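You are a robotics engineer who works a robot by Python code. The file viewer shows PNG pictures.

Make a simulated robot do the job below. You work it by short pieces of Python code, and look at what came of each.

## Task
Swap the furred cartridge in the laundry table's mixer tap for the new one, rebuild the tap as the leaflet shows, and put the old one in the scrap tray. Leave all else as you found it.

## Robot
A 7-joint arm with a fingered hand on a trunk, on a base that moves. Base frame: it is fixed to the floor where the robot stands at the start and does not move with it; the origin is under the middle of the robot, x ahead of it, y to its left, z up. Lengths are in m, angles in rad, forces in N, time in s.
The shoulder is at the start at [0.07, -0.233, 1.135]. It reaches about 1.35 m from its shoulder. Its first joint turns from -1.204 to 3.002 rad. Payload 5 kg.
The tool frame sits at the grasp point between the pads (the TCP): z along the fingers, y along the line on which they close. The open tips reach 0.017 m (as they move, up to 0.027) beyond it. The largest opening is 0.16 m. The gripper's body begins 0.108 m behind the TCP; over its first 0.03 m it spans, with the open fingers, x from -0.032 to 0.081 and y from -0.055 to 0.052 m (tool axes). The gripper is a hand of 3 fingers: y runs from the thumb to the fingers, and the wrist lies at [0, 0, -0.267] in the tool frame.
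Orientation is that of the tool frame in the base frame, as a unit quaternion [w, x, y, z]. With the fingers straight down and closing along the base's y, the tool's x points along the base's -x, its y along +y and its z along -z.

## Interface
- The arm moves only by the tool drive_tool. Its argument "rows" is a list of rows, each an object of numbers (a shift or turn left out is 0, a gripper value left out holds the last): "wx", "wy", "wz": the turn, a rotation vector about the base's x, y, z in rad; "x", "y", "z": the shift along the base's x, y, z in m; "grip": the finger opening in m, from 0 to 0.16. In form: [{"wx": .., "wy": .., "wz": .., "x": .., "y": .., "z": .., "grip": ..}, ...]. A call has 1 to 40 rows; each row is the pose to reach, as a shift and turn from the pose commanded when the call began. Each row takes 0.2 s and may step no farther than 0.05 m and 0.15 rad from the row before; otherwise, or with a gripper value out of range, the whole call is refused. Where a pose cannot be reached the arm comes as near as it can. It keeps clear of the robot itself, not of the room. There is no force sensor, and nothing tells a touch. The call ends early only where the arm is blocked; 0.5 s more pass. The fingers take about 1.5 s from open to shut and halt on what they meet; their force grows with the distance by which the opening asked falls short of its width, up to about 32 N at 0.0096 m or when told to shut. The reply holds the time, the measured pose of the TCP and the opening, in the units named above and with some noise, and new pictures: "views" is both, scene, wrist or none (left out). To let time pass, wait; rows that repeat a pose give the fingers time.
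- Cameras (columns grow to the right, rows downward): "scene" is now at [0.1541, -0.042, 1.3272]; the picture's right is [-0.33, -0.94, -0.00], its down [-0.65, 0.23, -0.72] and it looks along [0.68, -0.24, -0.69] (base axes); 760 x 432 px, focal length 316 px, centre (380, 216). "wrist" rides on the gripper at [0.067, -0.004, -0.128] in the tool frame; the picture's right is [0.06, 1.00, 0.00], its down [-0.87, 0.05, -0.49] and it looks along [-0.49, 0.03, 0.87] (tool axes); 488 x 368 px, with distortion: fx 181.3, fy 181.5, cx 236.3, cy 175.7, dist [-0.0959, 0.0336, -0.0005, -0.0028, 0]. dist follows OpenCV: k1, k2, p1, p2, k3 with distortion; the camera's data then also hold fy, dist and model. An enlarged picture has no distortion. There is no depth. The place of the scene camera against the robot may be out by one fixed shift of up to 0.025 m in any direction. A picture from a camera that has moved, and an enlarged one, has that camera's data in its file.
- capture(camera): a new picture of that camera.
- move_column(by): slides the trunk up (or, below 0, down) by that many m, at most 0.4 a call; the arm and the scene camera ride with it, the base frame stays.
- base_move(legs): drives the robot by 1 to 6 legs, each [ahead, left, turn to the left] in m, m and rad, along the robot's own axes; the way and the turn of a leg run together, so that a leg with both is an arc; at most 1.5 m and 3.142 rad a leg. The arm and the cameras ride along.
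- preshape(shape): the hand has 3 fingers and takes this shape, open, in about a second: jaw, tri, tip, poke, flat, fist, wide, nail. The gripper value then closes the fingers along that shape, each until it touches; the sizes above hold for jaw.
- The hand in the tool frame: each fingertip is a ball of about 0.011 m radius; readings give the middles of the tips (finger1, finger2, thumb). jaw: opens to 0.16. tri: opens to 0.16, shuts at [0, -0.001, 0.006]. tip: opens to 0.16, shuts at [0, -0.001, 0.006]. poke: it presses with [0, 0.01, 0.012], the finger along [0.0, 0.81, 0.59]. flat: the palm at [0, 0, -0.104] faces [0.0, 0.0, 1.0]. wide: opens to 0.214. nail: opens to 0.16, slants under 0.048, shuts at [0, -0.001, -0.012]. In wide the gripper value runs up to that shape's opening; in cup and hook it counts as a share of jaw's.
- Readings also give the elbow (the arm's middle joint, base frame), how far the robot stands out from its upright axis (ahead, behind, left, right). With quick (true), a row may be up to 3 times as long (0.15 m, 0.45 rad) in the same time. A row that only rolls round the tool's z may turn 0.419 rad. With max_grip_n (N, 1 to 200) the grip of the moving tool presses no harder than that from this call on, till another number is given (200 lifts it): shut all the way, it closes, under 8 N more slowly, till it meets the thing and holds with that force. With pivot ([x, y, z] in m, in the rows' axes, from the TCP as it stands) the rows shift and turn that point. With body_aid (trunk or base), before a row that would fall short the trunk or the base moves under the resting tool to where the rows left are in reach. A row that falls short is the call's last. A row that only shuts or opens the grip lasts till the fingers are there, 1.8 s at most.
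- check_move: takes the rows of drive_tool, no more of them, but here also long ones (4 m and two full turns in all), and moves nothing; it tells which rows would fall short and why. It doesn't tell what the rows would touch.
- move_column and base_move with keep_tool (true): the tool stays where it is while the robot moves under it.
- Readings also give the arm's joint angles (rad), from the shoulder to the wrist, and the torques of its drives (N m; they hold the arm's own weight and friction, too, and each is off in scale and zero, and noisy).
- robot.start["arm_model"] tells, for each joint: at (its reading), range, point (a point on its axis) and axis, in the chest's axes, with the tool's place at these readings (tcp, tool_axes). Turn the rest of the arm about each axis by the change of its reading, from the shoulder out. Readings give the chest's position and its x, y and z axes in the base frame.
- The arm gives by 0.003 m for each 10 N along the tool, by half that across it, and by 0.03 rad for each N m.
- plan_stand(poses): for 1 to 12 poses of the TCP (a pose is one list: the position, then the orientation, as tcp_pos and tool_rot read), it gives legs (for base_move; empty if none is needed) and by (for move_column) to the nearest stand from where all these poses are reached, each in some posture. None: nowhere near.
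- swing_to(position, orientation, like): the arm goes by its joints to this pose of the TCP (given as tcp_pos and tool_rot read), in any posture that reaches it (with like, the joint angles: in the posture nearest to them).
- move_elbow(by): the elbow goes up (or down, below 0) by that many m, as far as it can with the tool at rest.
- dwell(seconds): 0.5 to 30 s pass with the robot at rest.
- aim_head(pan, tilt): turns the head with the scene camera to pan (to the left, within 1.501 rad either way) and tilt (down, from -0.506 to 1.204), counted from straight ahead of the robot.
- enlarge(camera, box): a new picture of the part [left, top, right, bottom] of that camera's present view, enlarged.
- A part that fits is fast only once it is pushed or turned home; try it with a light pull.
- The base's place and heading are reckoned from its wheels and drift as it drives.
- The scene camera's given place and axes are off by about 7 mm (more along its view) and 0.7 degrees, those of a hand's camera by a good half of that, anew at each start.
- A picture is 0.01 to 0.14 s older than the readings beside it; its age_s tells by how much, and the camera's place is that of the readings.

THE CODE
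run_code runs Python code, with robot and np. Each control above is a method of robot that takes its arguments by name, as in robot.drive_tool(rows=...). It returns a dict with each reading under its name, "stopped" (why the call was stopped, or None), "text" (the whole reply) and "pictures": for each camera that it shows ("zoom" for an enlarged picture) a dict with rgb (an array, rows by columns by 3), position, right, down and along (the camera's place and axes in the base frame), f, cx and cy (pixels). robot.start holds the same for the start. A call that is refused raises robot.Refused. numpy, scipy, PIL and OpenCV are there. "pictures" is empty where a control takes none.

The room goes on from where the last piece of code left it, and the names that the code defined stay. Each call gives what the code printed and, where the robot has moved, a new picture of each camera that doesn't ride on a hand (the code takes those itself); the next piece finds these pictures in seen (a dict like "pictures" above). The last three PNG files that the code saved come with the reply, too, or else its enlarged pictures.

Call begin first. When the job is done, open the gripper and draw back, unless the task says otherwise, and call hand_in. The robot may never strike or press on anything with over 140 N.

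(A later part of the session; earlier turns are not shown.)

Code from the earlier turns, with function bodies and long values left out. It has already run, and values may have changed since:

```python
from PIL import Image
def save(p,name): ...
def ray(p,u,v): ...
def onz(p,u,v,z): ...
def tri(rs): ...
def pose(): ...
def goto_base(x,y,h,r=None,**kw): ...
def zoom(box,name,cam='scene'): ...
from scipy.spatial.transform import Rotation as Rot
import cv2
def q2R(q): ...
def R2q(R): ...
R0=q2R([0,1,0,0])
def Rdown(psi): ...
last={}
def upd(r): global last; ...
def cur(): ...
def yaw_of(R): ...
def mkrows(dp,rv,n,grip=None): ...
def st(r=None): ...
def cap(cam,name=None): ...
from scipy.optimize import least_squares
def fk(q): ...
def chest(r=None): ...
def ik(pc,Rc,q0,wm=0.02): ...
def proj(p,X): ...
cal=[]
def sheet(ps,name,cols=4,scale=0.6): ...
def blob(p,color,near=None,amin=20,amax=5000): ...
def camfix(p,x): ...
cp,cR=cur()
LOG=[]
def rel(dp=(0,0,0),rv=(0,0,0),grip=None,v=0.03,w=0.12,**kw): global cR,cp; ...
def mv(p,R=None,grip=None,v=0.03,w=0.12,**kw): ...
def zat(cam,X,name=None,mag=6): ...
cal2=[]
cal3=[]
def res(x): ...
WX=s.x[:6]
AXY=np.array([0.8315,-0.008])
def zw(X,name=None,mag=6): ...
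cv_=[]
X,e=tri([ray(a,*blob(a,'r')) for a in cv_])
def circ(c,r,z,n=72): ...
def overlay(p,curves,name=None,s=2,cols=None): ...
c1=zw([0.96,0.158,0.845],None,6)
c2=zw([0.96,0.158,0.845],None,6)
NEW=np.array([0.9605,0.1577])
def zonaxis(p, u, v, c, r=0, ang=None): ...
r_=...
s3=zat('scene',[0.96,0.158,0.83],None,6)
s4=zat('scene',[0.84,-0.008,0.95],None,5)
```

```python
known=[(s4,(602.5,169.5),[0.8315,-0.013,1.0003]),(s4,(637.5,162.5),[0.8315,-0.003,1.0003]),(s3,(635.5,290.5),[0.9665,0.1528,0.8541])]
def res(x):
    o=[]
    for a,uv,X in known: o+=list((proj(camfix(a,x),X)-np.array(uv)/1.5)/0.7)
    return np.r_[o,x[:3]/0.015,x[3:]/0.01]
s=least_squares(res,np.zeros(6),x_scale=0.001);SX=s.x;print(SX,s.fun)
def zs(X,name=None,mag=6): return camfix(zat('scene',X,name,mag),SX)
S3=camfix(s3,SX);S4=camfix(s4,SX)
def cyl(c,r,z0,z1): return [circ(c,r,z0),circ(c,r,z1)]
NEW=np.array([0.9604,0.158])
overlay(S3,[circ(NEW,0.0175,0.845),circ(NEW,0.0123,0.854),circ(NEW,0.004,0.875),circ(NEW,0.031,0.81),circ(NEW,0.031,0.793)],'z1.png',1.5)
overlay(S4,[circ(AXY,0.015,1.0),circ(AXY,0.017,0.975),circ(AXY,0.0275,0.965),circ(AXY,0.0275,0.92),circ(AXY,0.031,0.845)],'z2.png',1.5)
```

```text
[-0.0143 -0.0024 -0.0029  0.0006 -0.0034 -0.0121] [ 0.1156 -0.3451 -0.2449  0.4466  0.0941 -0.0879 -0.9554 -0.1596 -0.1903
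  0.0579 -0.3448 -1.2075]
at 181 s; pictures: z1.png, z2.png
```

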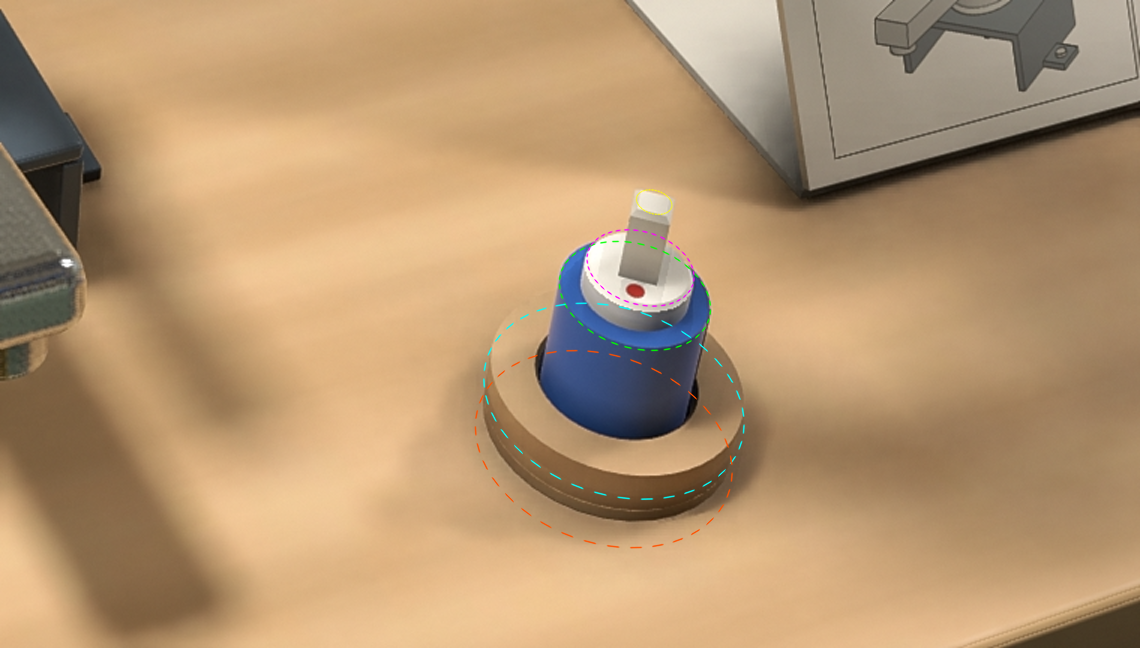

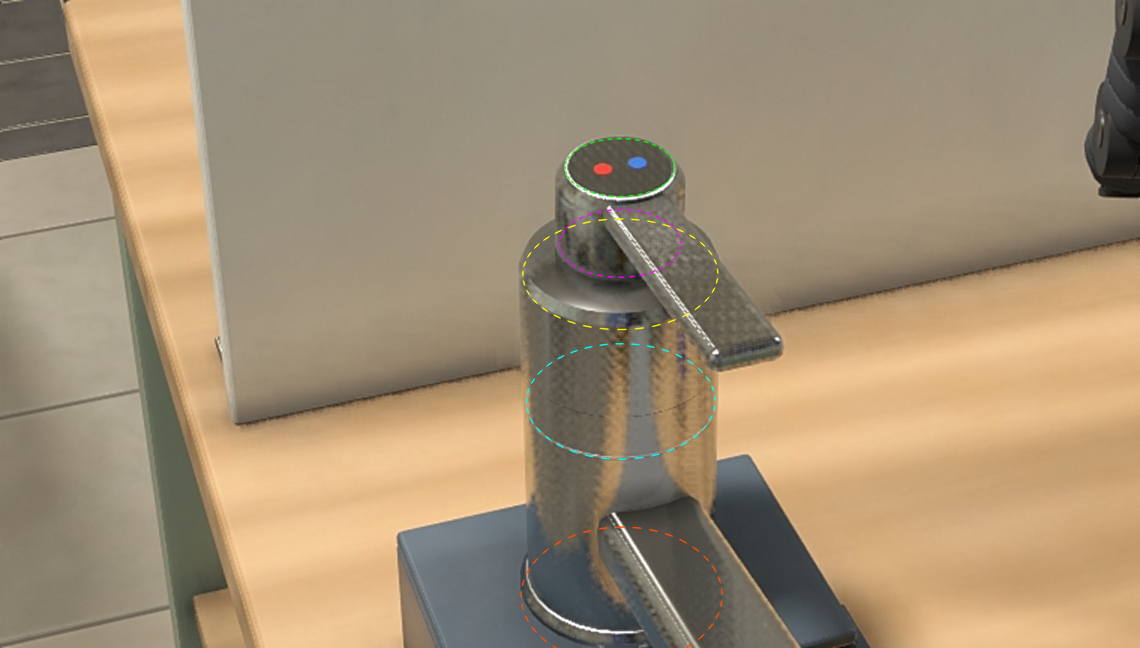

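```python
def fixcmd(n=40):
    global cp,cR
    L=LOG[-n:]
    dp=np.mean([pm-c for c,R,pm,Rm in L],0)
    dr=np.mean([(R.inv()*Rm).as_rotvec() for c,R,pm,Rm in L],0)
    print('offset',dp*1000,dr*1000,'sd',np.std([pm-c for c,R,pm,Rm in L],0)*1000)
    cp=cp+dp;cR=cR*Rot.from_rotvec(dr);LOG.clear()
fixcmd(40)
def gpos(c,r,psi,z):
    off=((r+0.011)-np.sqrt((r+0.011)**2-0.015**2))/2-0.0006
    ty=np.array([np.sin(psi),-np.cos(psi)])
    return np.r_[np.array(c)-off*ty,z]
mv(gpos(AXY,0.0175,0,1.06),R0,grip=0.06)
mv(gpos(AXY,0.0175,0,0.994),R0,v=0.015);upd(robot.dwell(seconds=0.5));st()
a=zw(np.r_[AXY,0.99],None,3)
overlay(a,[circ(AXY,0.015,1.0)],'z0.png')
b=zs(np.r_[AXY,1.0],'z1.png',4)
```

```text
offset [0.5686 0.36   0.5371] [0.1062 3.8033 1.8759] sd [0.9656 1.0393 1.1012]
t 185.6 p [0.8299, -0.0072, 0.9926] yaw 0.1 z [ 0.006  0.004 -1.   ] gap 0.0589 
  q [-0.459, 2.368, 0.562, 2.122, -1.126, 0.553, 1.342] tq [42.41, 22.74, 15.29, -15.07, -0.17, 0.07, 0.02] 
  tips [[0.0149, 0.0405, 0.0057], [-0.0147, 0.0408, 0.0061], [-0.0001, -0.0408, 0.0057]] elbow [1.0955, 0.318, 1.4833]
at 186 s; pictures: scene, z0.png, z1.png
```

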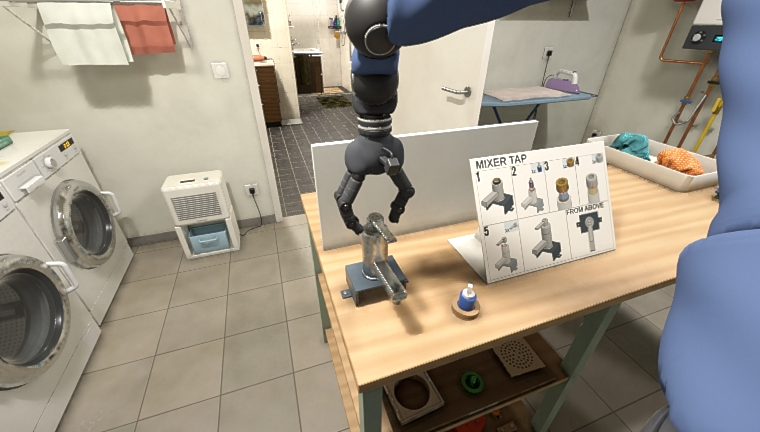

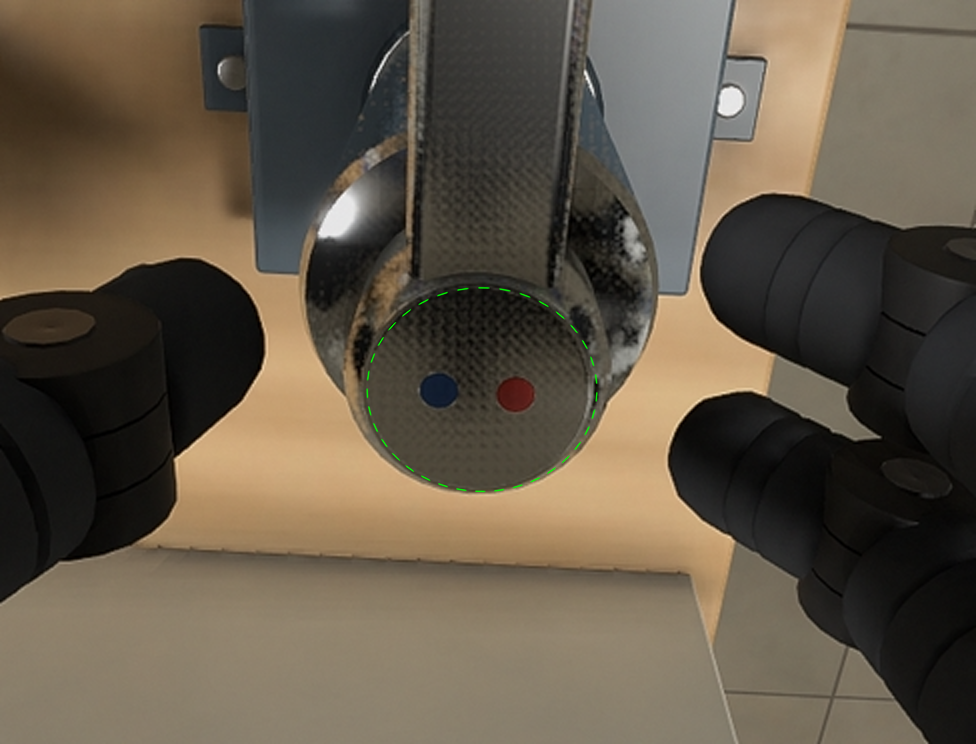

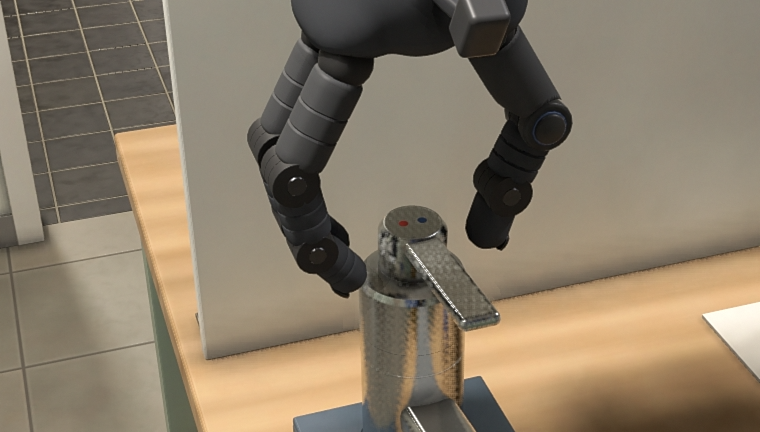

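```python
allv=cal+cal2+cal3
Ms=[];Ps=[]
for a_ in allv:
    R=q2R(a_['rot']);M=np.array([a_['right'],a_['down'],a_['along']]).T
    Ms.append((R.inv()*Rot.from_matrix(M)).as_quat());Ps.append(R.inv().apply(np.array(a_['position'])-a_['tcp']))
MT=Rot.from_quat(Ms).mean().as_matrix();PTool=np.mean(Ps,0);print(MT.T,PTool)
def intool(p):
    q=dict(p);q['position']=PTool.copy();q['right'],q['down'],q['along']=MT.T
    return camfix(q,WX)
def dots_tool(p,zt):
    t=intool(p);r_=blob(p,'r');b_=blob(p,'b',r_)
    A=onz(t,*r_,zt);B=onz(t,*b_,zt)
    return (A+B)/2*1000,np.linalg.norm(A-B)*1000,np.degrees(np.arctan2((A-B)[0],(A-B)[1]))
print(dots_tool(a,-0.007))
def grip(g,n=None,hold=2):
    kw={} if n is None else dict(max_grip_n=n)
    r=upd(robot.drive_tool(rows=[dict(grip=g)]*hold,**kw));return r
def circle3(tips):
    P=np.array(tips)[:,:2]
    c=np.linalg.solve(2*(P[1:]-P[0]),(P[1:]**2).sum(1)-(P[0]**2).sum())
    return c*1000,(np.linalg.norm(P[0]-c)-0.011)*1000
grip(0.0,25);st();print(circle3(last['fingertips']))
a=zw(np.r_[AXY,0.99],None,3);print(dots_tool(a,-0.007))
overlay(a,[circ(AXY,0.015,1.0)],'z0.png')
b=zs(np.r_[AXY,1.0],'z1.png',6)
```

```text
[[ 0.0624  0.9981 -0.0001]
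 [-0.8689  0.0543 -0.492 ]
 [-0.4911  0.0308  0.8706]] [ 0.067  -0.0044 -0.1283]
(array([ 1.195 ,  0.1159, -7.    ]), np.float64(9.990203376118322), np.float64(-0.414070070336963))
t 188.5 p [0.8302, -0.0068, 0.993] yaw 0.1 z [ 0.006  0.004 -1.   ] gap 0.0279 
  q [-0.456, 2.368, 0.562, 2.124, -1.126, 0.553, 1.342] tq [42.16, 23.92, 15.23, -14.16, -0.06, 0.3, 0.05] 
  tips [[0.0157, 0.0216, 0.006], [-0.0149, 0.0215, 0.0053], [-0.0005, -0.0259, 0.0042]] elbow [1.0948, 0.3177, 1.4817]
(array([0.4695, 0.2819]), np.float64(15.199818540451705))
(array([ 0.7775,  1.1892, -7.    ]), np.float64(10.219456034888184), np.float64(0.21279650181607068))
at 189 s; pictures: scene, z0.png, z1.png
```

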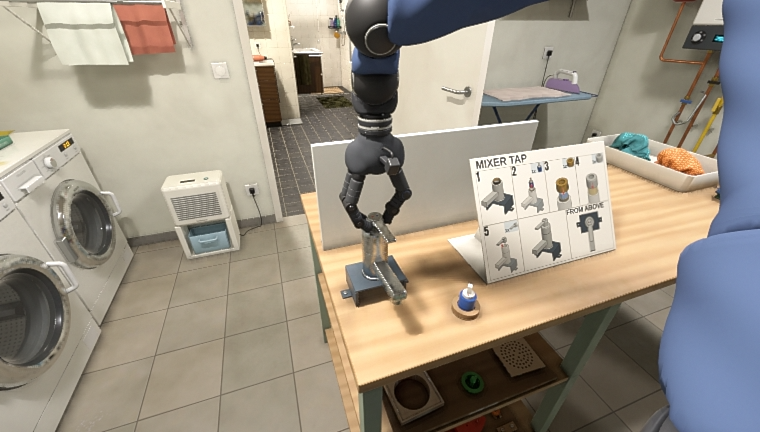

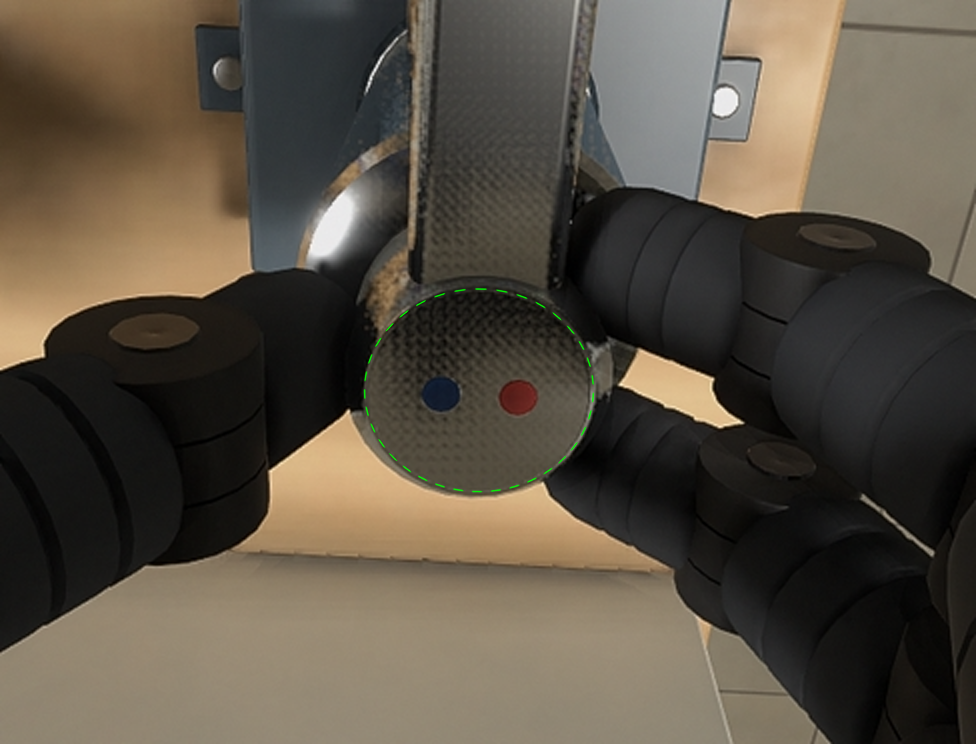

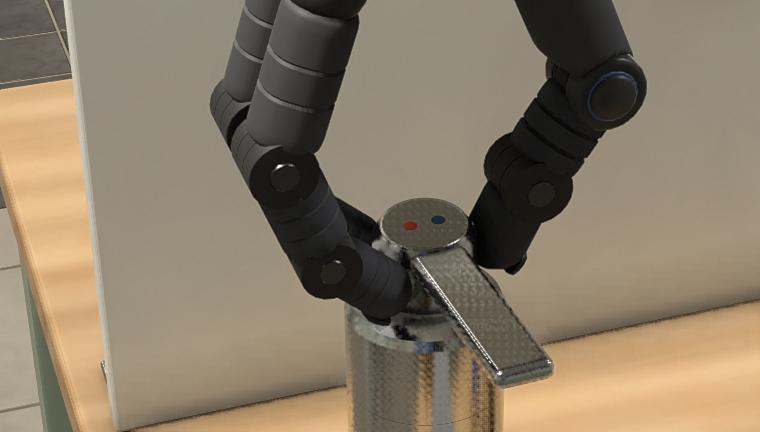

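```python
LEV_G=cp.copy()
for i in range(3):
    rel([0,0,0.005],v=0.0025);print((np.array(last['tcp_pos'])-cp)*1000,last['joint torques'],last['finger_gap'])
a=zw(np.r_[AXY,1.0],None,3);print(dots_tool(a,-0.007))
overlay(a,[],'z0.png')
b=zs(np.r_[AXY,1.0],'z1.png',6)
```

```text
[-0.4    -0.5334 -0.6   ] [41.52, 24.56, 14.8, -14.65, -0.33, 0.57, 0.04] 0.0275
[ 0.8    -0.3334  0.    ] [41.9, 24.78, 14.53, -15.07, -0.59, 0.44, -0.17] 0.0275
[-0.2    -0.2334  1.4   ] [42.01, 25.03, 14.98, -15.37, -0.2, 0.11, -0.12] 0.0275
(array([ 0.9356,  1.35  , -7.    ]), np.float64(10.214612646477994), np.float64(-0.004900446576673373))
at 191 s; pictures: scene, z0.png, z1.png
```

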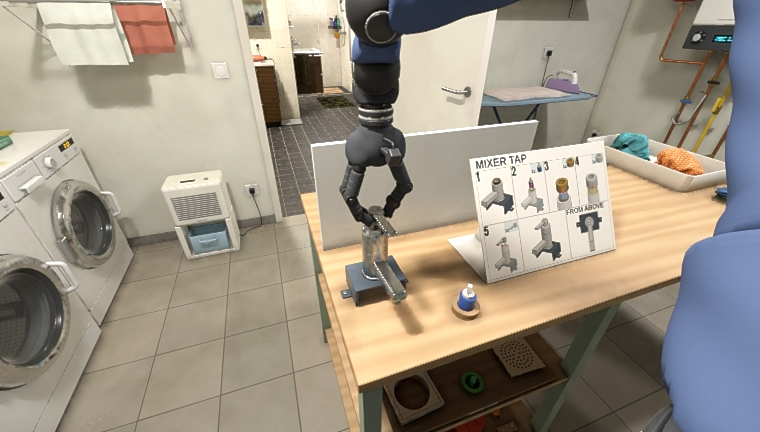

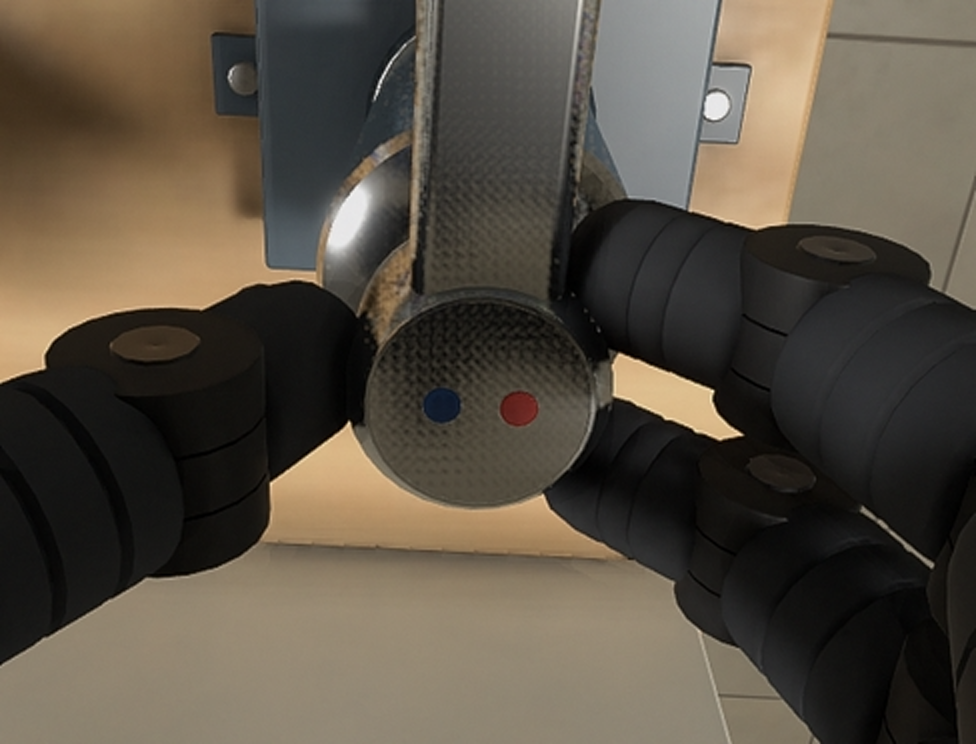

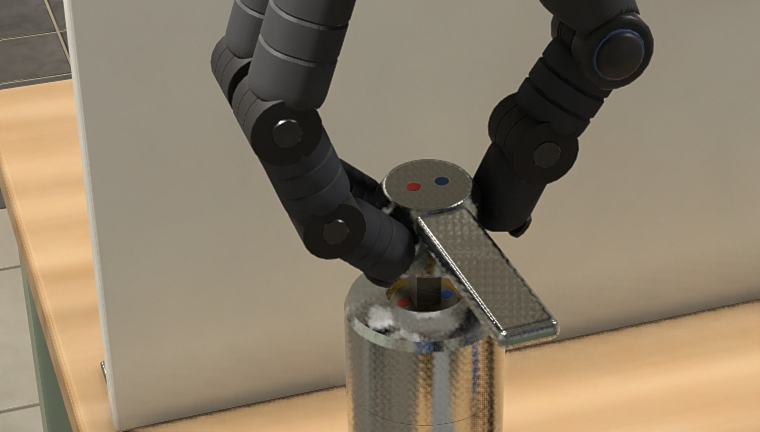

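```python
rel([0,0,0.04],v=0.01)
b=zs(np.r_[AXY,1.0],'z1.png',6)
mv([0.78,0.155,cp[2]],R0)
mv([0.78,0.155,0.90],R0);st()
a=zw([0.913,0.258,0.80],None,5);overlay(a,[],'z0.png')
b=zs([0.913,0.258,0.80],None,6);overlay(b,[],'z2.png',1.5)
```

```text
t 195.2 p [0.7804, 0.1557, 0.9015] yaw 0.1 z [ 0.004  0.    -1.   ] gap 0.0 
  q [-0.426, 2.22, 0.26, 2.005, -1.091, 0.417, 1.021] tq [39.08, 32.52, 16.08, -10.77, -0.01, 0.01, 0.08] 
  tips [[0.0158, 0.0031, 0.0054], [-0.0153, 0.0028, 0.0045], [-0.0002, -0.0052, 0.0028]] elbow [1.1126, 0.3907, 1.4256]
at 195 s; pictures: scene, z1.png, z0.png, z2.png
```

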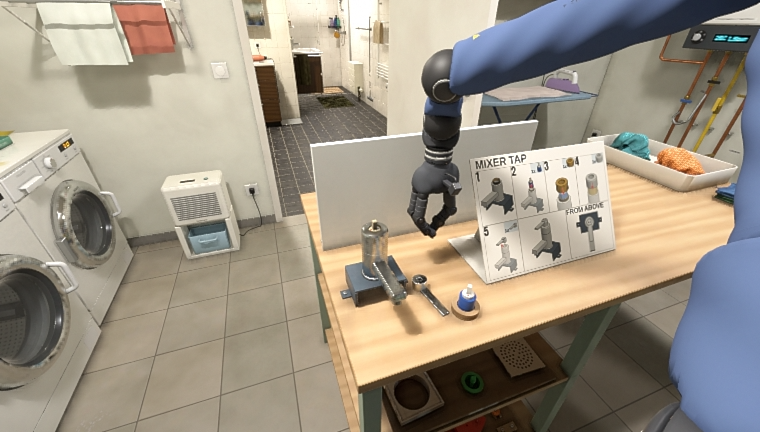

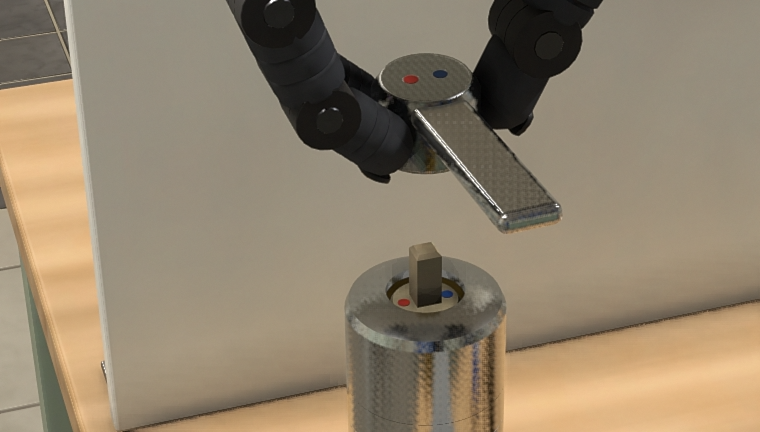

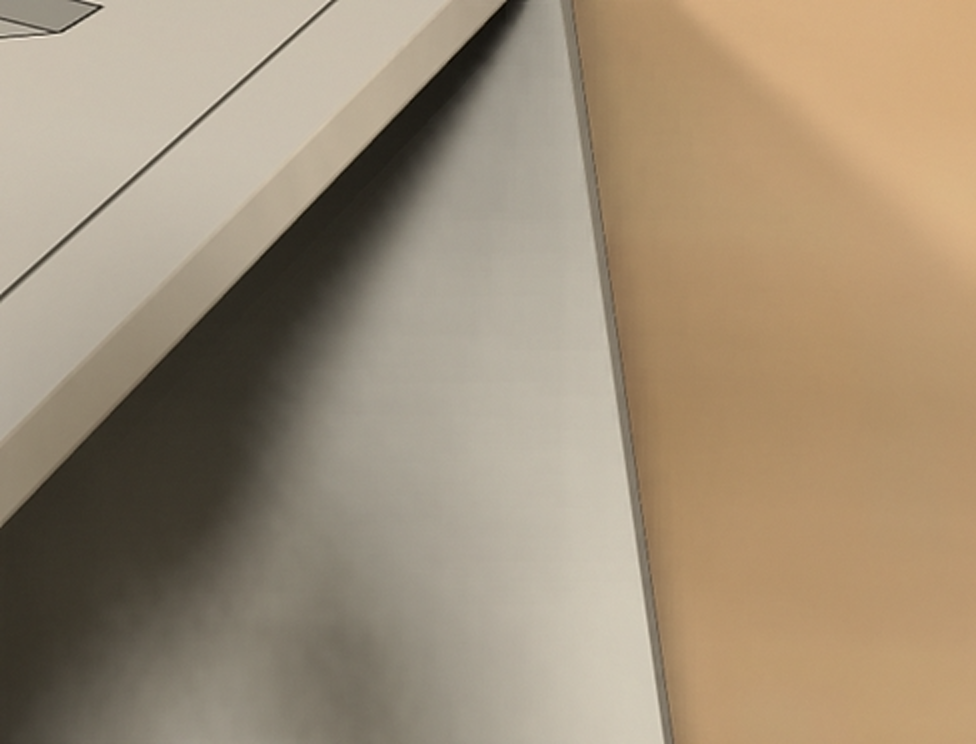

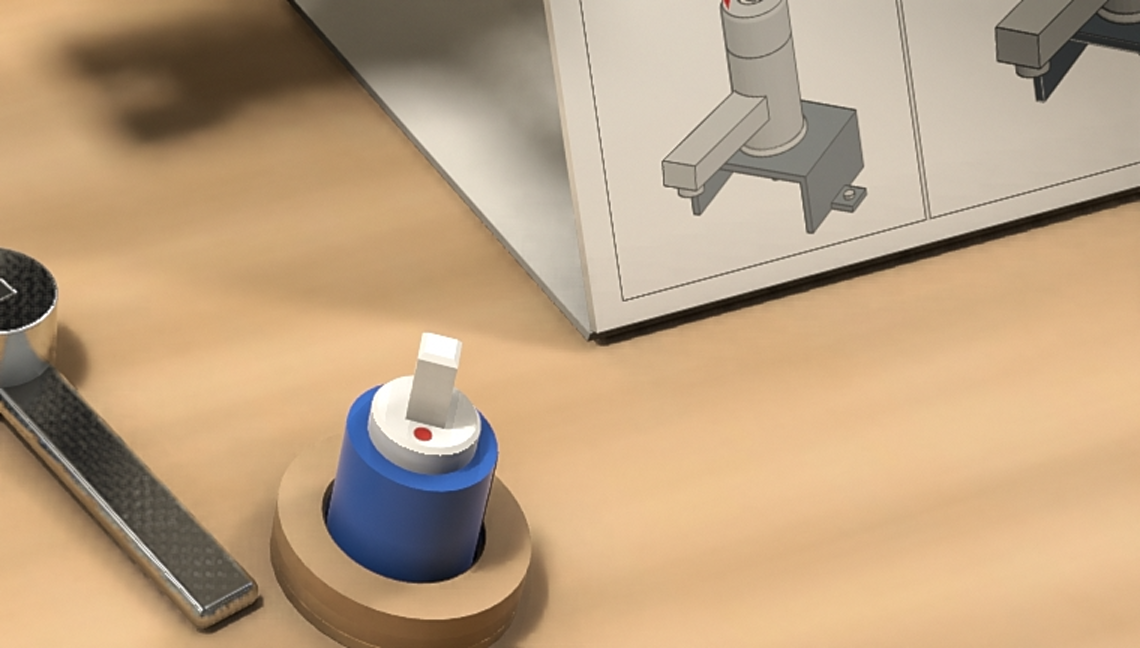

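```python
p=camfix(cap('scene'),SX)
print(onz(p,419,281,0.815),onz(p,445,314,0.805))
mv([0.86,0.11,0.98],R0,grip=0.09);upd(robot.dwell(seconds=0.5))
a=zw([0.89,0.09,0.81],None,2.5);overlay(a,[],'z0.png')
b=zs([0.89,0.09,0.81],None,6);overlay(b,[],'z1.png',1.7)
L1=a;L2=b
```

```text
[0.858  0.0938 0.815 ] [0.959  0.1087 0.805 ]
at 197 s; pictures: scene, z0.png, z1.png
```

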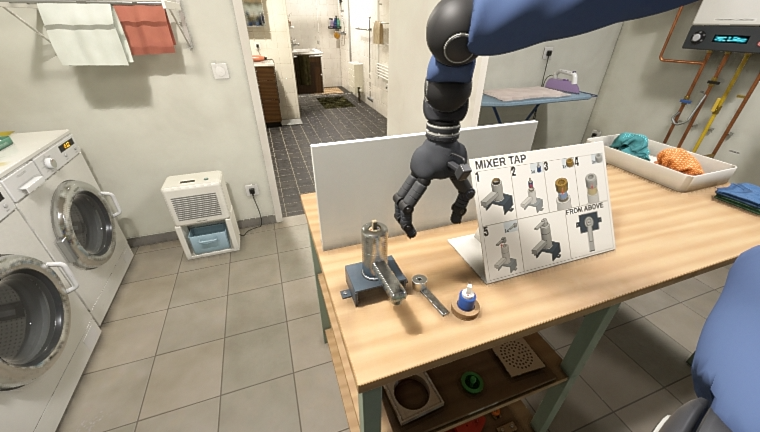

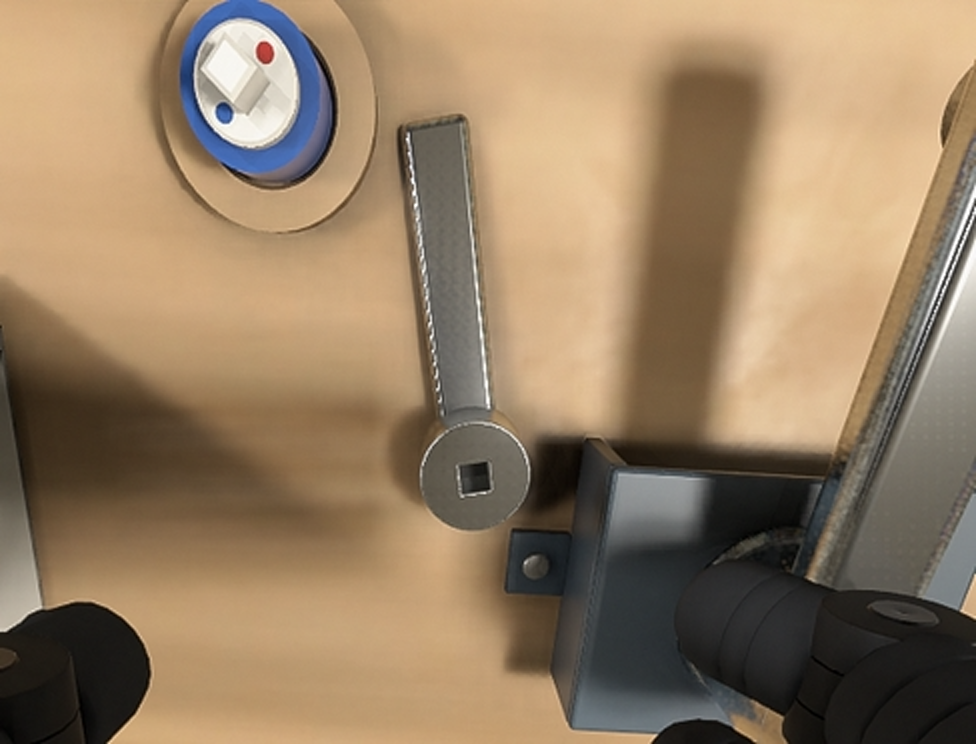

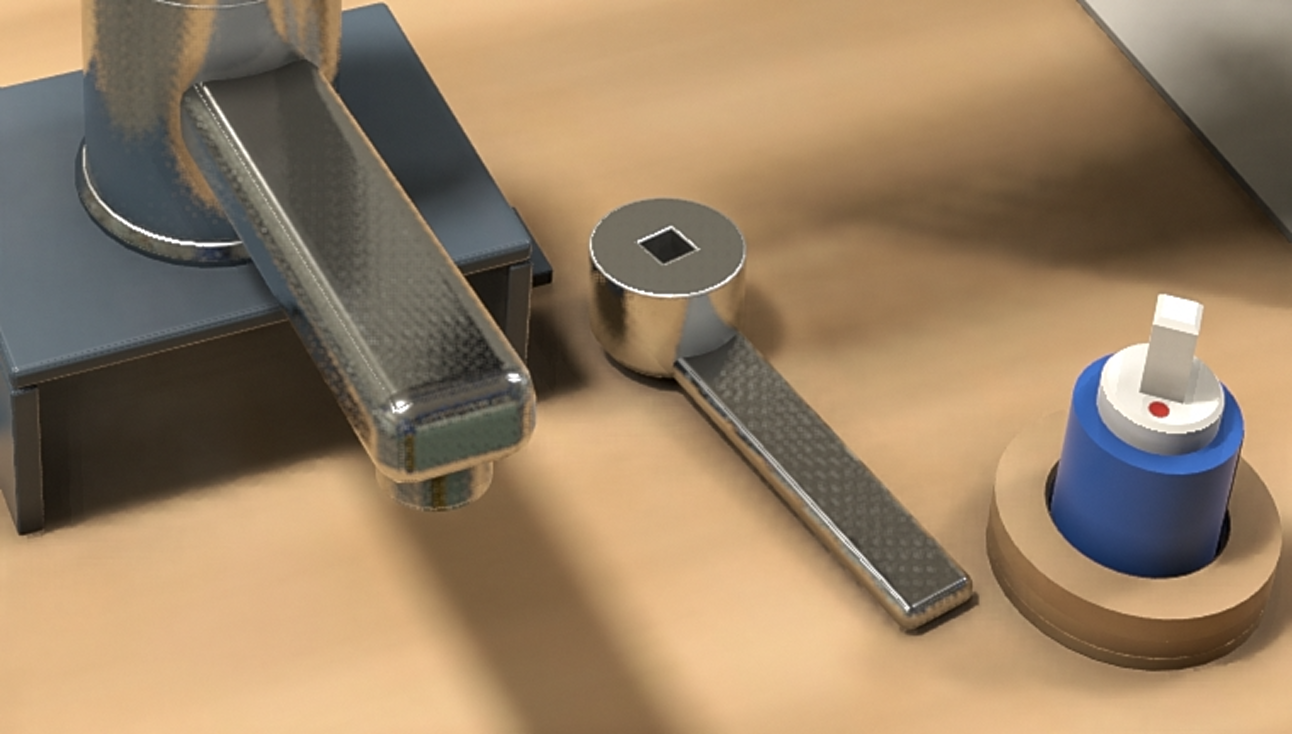

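```python
mv([0.90,0.11,1.05],R0)
ims=[]
for sh in ('tri','tip','nail','jaw'):
    r=upd(robot.preshape(shape=sh))
    for g in (0.05,0.03,0.01):
        grip(g,200,1);print(sh,g,last['finger_gap'],last['fingertips'])
        if g==0.03:
            ims.append(zw(cp,None,2));ims.append(zs(cp+[0,0,0.03],None,5))
sheet(ims[0::2]+ims[1::2],'s.png',4,0.8)
```

```text
tri 0.05 0.0506 [[0.0145, 0.035, 0.0066], [-0.0154, 0.0356, 0.0054], [0.0, -0.0371, 0.0054]]
tri 0.03 0.0303 [[0.0154, 0.0246, 0.006], [-0.0153, 0.0254, 0.0061], [0.0002, -0.0266, 0.0048]]
tri 0.01 0.0087 [[0.0152, 0.0146, 0.006], [-0.0149, 0.0155, 0.0061], [-0.0002, -0.017, 0.0054]]
tip 0.05 0.0494 [[0.0148, 0.0349, 0.006], [-0.0152, 0.0343, 0.0061], [0.0004, -0.0354, 0.0048]]
tip 0.03 0.0294 [[0.0146, 0.0252, 0.0064], [-0.0147, 0.0259, 0.0063], [0.0001, -0.0275, 0.005]]
tip 0.01 0.0096 [[0.015, 0.0159, 0.0073], [-0.0141, 0.0165, 0.0065], [0.0004, -0.0168, 0.0049]]
nail 0.05 0.0499 [[0.0154, 0.0356, -0.0096], [-0.0152, 0.0347, -0.01], [0.0002, -0.037, -0.0109]]
nail 0.03 0.0279 [[0.0146, 0.025, -0.0123], [-0.0146, 0.0243, -0.0112], [-0.0003, -0.0271, -0.013]]
nail 0.01 0.0106 [[0.0155, 0.0146, -0.0121], [-0.0153, 0.0151, -0.0116], [0.0, -0.0168, -0.0134]]
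jaw 0.05 0.0467 [[0.0161, 0.0313, 0.0064], [-0.0151, 0.0309, 0.0053], [0.0002, -0.0345, 0.0036]]
jaw 0.03 0.0279 [[0.0155, 0.0224, 0.005], [-0.015, 0.0227, 0.0059], [-0.0008, -0.0219, 0.0027]]
jaw 0.01 0.0112 [[0.0149, 0.0146, 0.0055], [-0.0152, 0.0145, 0.005], [-0.0006, -0.0153, 0.004]]
at 224 s; pictures: scene, s.png
```

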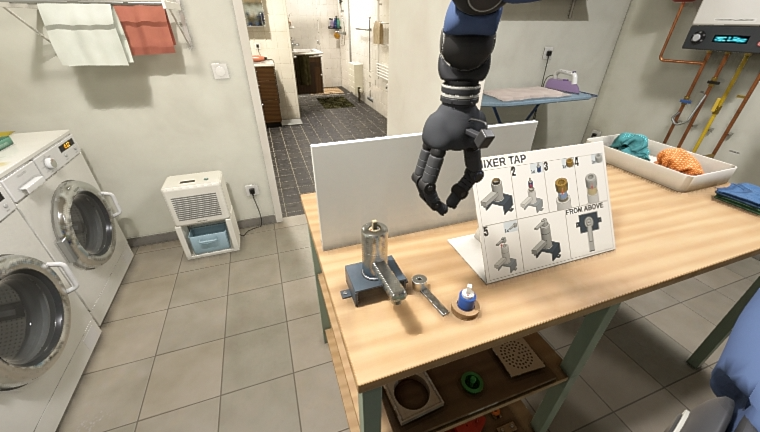

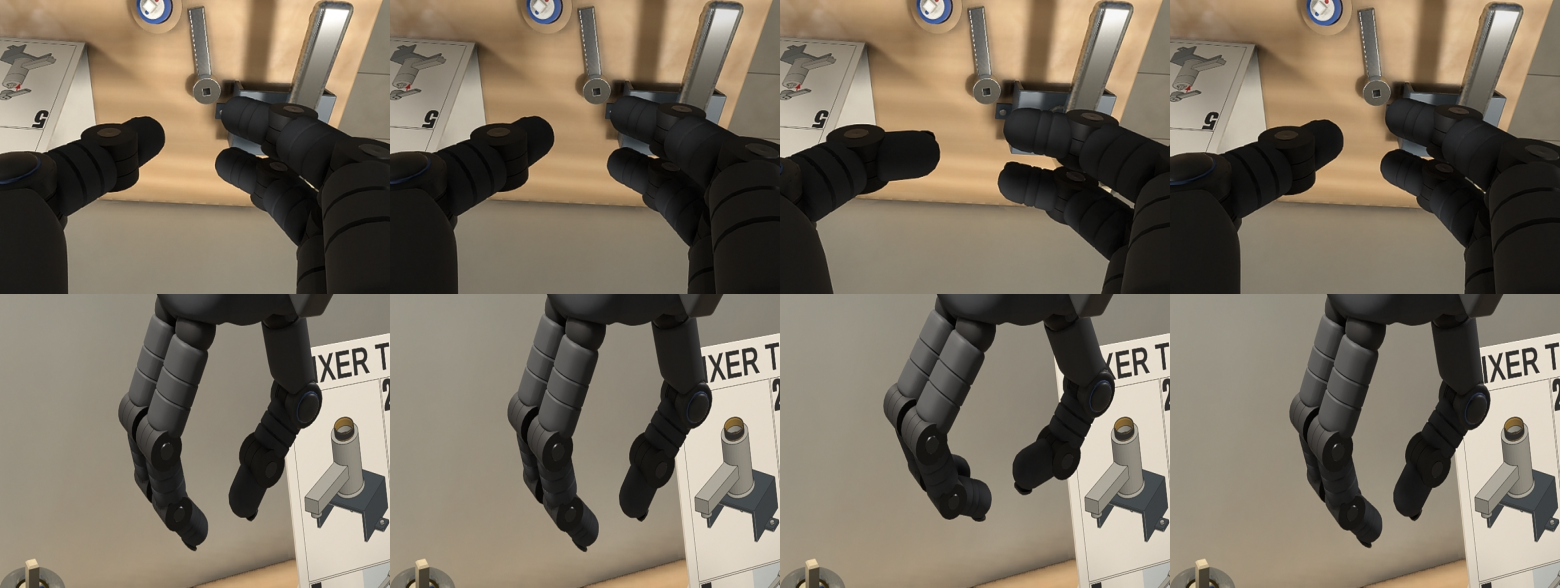

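```python
def cart_tool(p,zt):
    t=intool(p);r_=blob(p,'r',amax=3000)
    rr=onz(t,*r_,zt)
    im=np.asarray(p['rgb'])
    b_=blob(p,'b',r_,amin=60,amax=3000)
    if b_ is None: return rr*1000
    bb=onz(t,*b_,zt);d=rr-bb
    return np.r_[(rr+bb)[:2]/2*1000,np.linalg.norm(d)*1000,np.degrees(np.arctan2(d[0],d[1]))]
grip(0.06,200,1)
NPSI=0.875
mv(gpos(NEW,0.0175,NPSI,1.0),Rdown(NPSI))
mv(gpos(NEW,0.0175,NPSI,0.88),Rdown(NPSI))
mv(gpos(NEW,0.0175,NPSI,0.842),Rdown(NPSI),v=0.01);st()
a=zw(np.r_[NEW,0.85],None,4);print(cart_tool(a,-0.012))
overlay(a,[],'z0.png')
b=zs(np.r_[NEW,0.85],'z1.png',6)
```

```text
t 230.2 p [0.9584, 0.1589, 0.8423] yaw 50.2 z [ 0.0008 -0.0018 -1.    ] gap 0.0596 
  q [-0.141, 2.053, 0.019, 2.403, -1.126, 0.215, 0.304] tq [24.51, 38.83, 14.79, -7.41, -0.25, -0.16, 0.06] 
  tips [[0.0156, 0.0408, 0.0062], [-0.015, 0.0404, 0.0063], [-0.0002, -0.0424, 0.0048]] elbow [1.1975, 0.4696, 1.3796]
[-0.1678  2.0329 16.1107  0.2794]
at 230 s; pictures: scene, z0.png, z1.png
```

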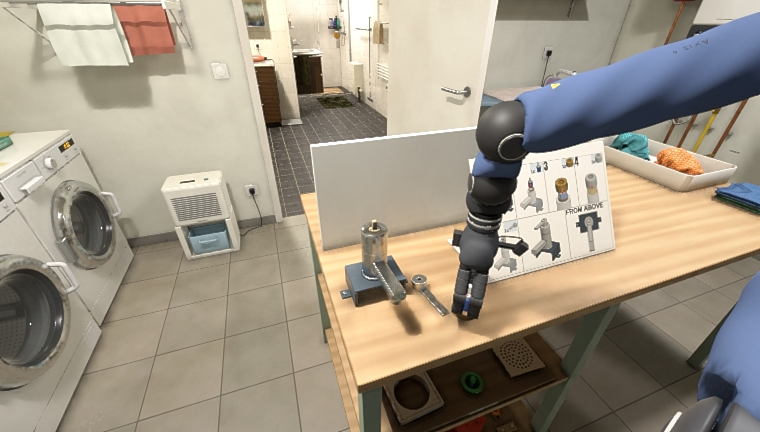

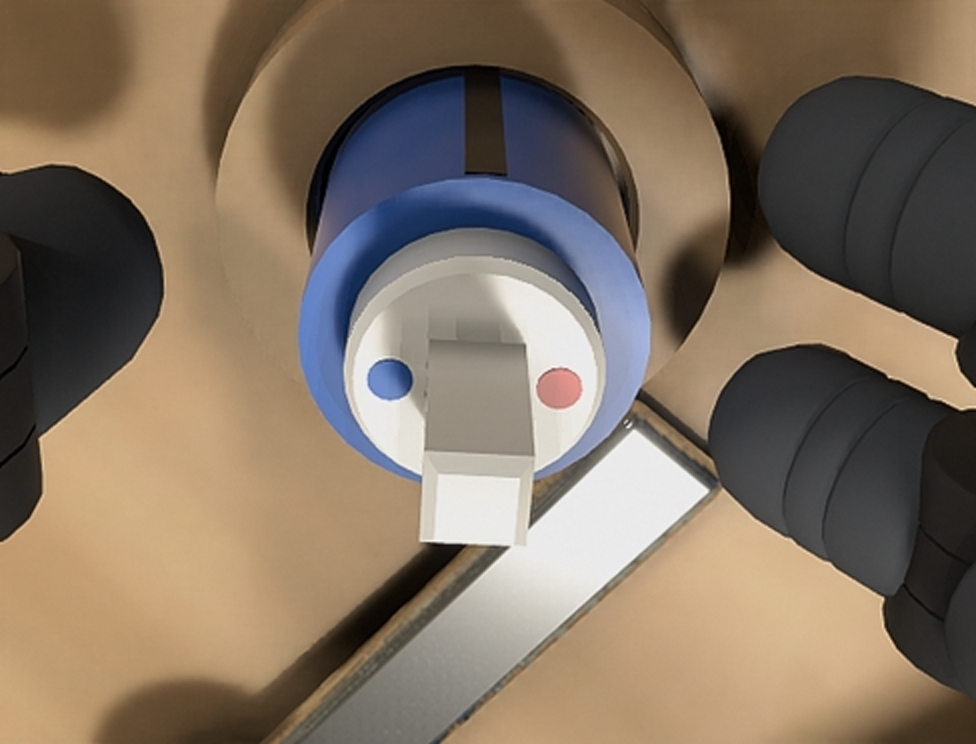

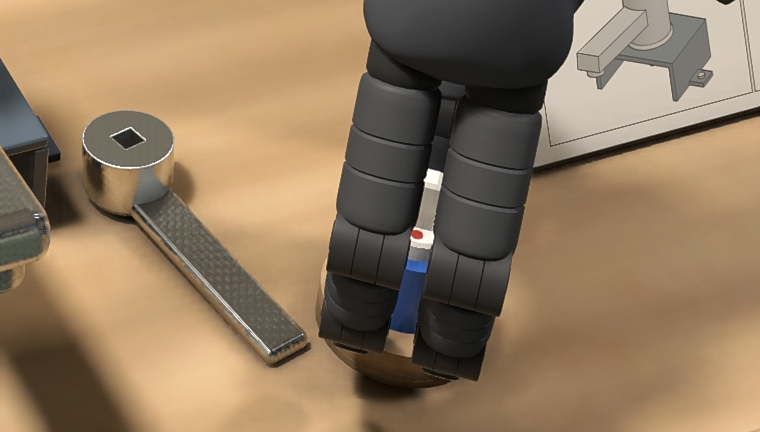

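```python
def watch(n,dt=2,zt=-0.012,X=None):
    for i in range(n):
        upd(robot.dwell(seconds=dt))
        a=zw(cp+[0,0,0.01],None,4);print(last['time_s'],cart_tool(a,zt),last['finger_gap'],np.array(last['fingertips'])[:,1:].ravel()*1000)
    return a
grip(0.036,200,1);grip(0.025,200,2)
watch(1,0.5)
rel([0,0,0.003],v=0.002)
a=watch(5)
overlay(a,[],'z0.png')
```

```text
233.4 [ 0.5433  2.2382 16.0307 -0.4248] 0.0273 [ 23.7   5.8  23.8   5.8 -25.5   4.2]
236.3 [ 0.5905  2.3983 16.0645 -0.178 ] 0.0258 [ 22.4   6.4  23.5   6.8 -24.7   5.3]
238.3 [ 0.6509  2.2831 16.0044 -0.6016] 0.0266 [ 22.4   6.4  24.6   5.9 -24.7   5.3]
240.3 [ 0.3796  2.1399 16.0946 -0.1451] 0.027 [ 22.4   6.4  23.1   5.6 -24.4   4.3]
242.3 [ 0.5738  2.4337 16.1059 -0.4023] 0.0276 [ 24.2   5.7  24.    5.8 -24.8   5.4]
244.3 [ 0.7359  2.0983 16.0392 -0.5558] 0.026 [ 24.2   5.7  24.    5.8 -24.8   5.4]
at 244 s; pictures: scene, z0.png
```

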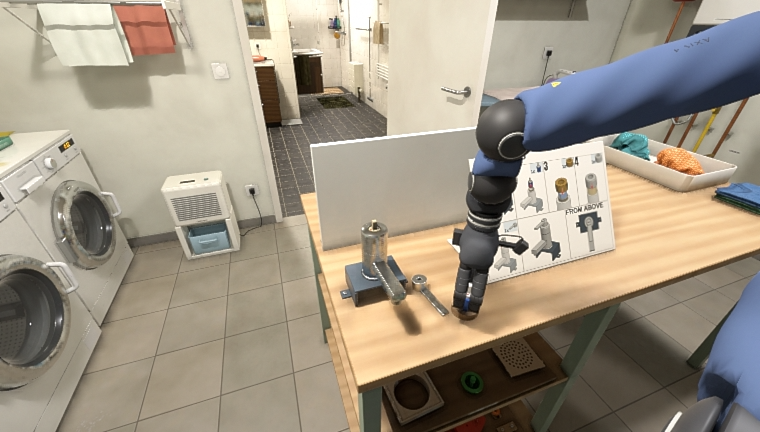

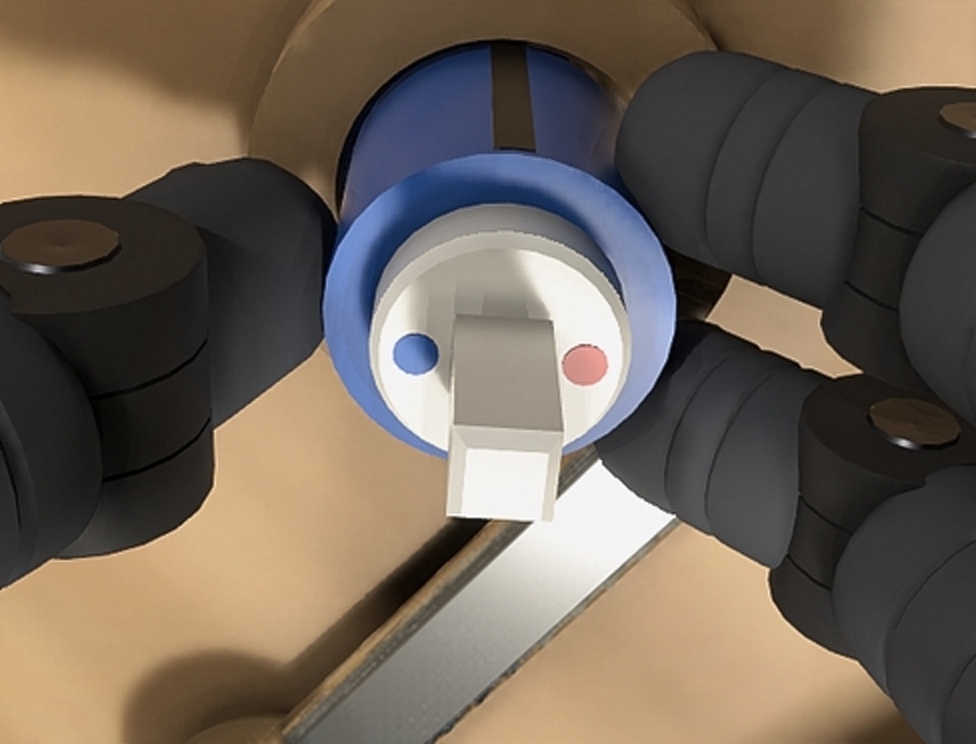

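```python
grip(0.021,200,2);print('0.021');a1=watch(3,1.5)
grip(0.0,25,2);print('shut 25');a2=watch(4,1.0)
sheet([a1,a2],'s.png',2,1.3)
```

```text
0.021
246.6 [ 0.4526  2.5758 16.082  -0.2515] 0.0266 [ 22.7   6.1  23.2   6.2 -24.    4.2]
248.1 [ 0.4347  2.5701 16.1183 -0.2453] 0.0266 [ 22.7   6.1  23.2   6.2 -24.    4.2]
249.6 [ 0.4582  2.5733 16.0456 -0.4116] 0.0266 [ 22.7   6.1  23.2   6.2 -24.    4.2]
shut 25
251.2 [ 0.2466  2.6674 16.1491 -0.1907] 0.0258 [ 22.7   6.1  23.2   6.2 -22.7   4.1]
252.2 [ 0.2436  2.668  16.1514 -0.2666] 0.0258 [ 22.7   6.1  23.2   6.2 -22.7   4.1]
253.2 [ 0.2712  2.6826 16.0999 -0.3827] 0.0258 [ 22.7   6.1  23.2   6.2 -22.7   4.1]
254.2 [ 0.2485  2.6728 16.1617 -0.1767] 0.0258 [ 22.7   6.1  23.2   6.2 -22.7   4.1]
at 254 s; pictures: scene, s.png
```

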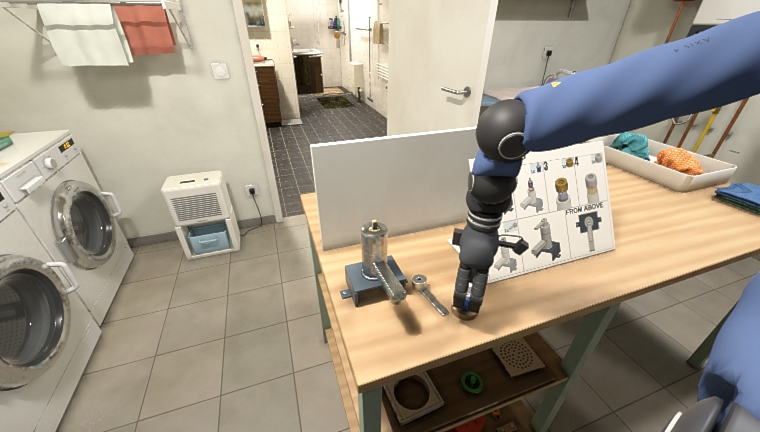

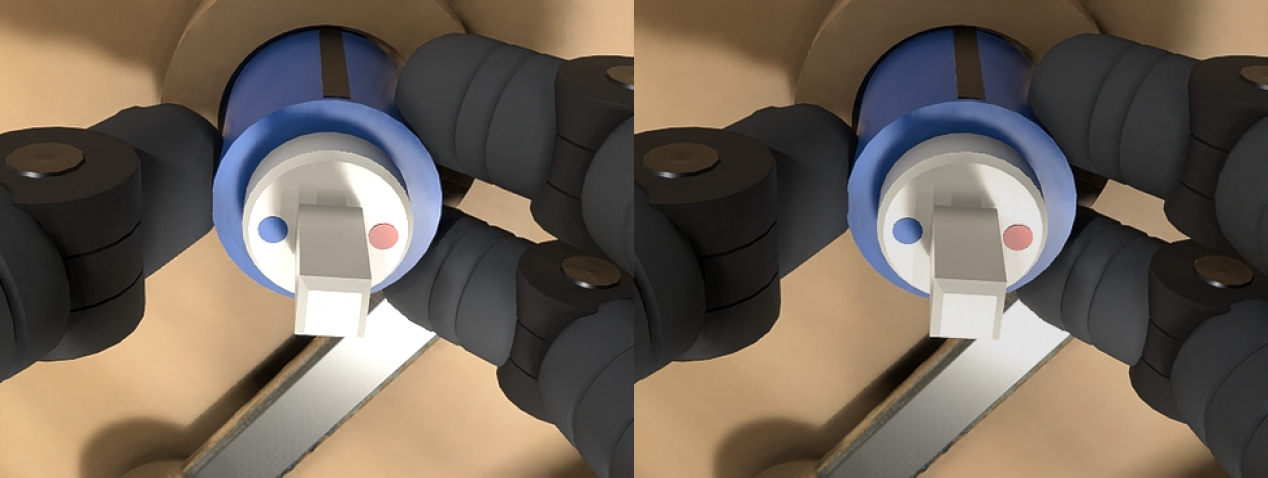

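```python
grip(0.025,200,2)
rel([0,0,-0.003],v=0.002)
grip(0.034,200,2);grip(0.06,200,1)
rel([0,0,0.06],v=0.015)
a=zw(np.r_[NEW,0.85],None,6);r_=blob(a,'r',amax=3000);b_=blob(a,'b',r_,amin=60,amax=3000)
A=onz(a,*r_,0.8541);B=onz(a,*b_,0.8541);print((A+B)/2,np.arctan2(*(B-A)[1::-1])-np.pi/2)
mv([0.95,0.14,1.04],Rdown(0.4))
mv(gpos(AXY,0.028,0,1.04),R0,grip=0.085)
mv(gpos(AXY,0.028,0,1.01),R0)
a=zw(np.r_[AXY,0.97],None,4);OLD1=a
overlay(a,[circ(AXY,0.028,0.966),circ(AXY,0.0123,0.964)],'z0.png')
b=zs(np.r_[AXY,0.95],None,6);OLD2=b
overlay(b,[circ(AXY,0.028,0.966),circ(AXY,0.0123,0.964),circ(AXY,0.028,0.921),circ(AXY,0.004,0.986)],'z1.png',1.7)
r_=blob(a,'r',amax=3000);b_=blob(a,'b',r_,amin=60,amax=3000);print(r_,b_)
print(zonaxis(a,*(r_+b_)/2,AXY))
r2=blob(b,'r',amax=3000);print(tri([ray(a,*r_),ray(b,*r2)]))
```

```text
[0.9604 0.1587 0.8541] 0.858220108875873
[276.0446 183.505 ] [212.0533 179.6733]
[ 0.8315 -0.008   0.9707]
(array([ 0.8311, -0.0161,  0.9696]), [0.0001219167466843908, 0.00012191674668440463])
at 264 s; pictures: scene, z0.png, z1.png
```

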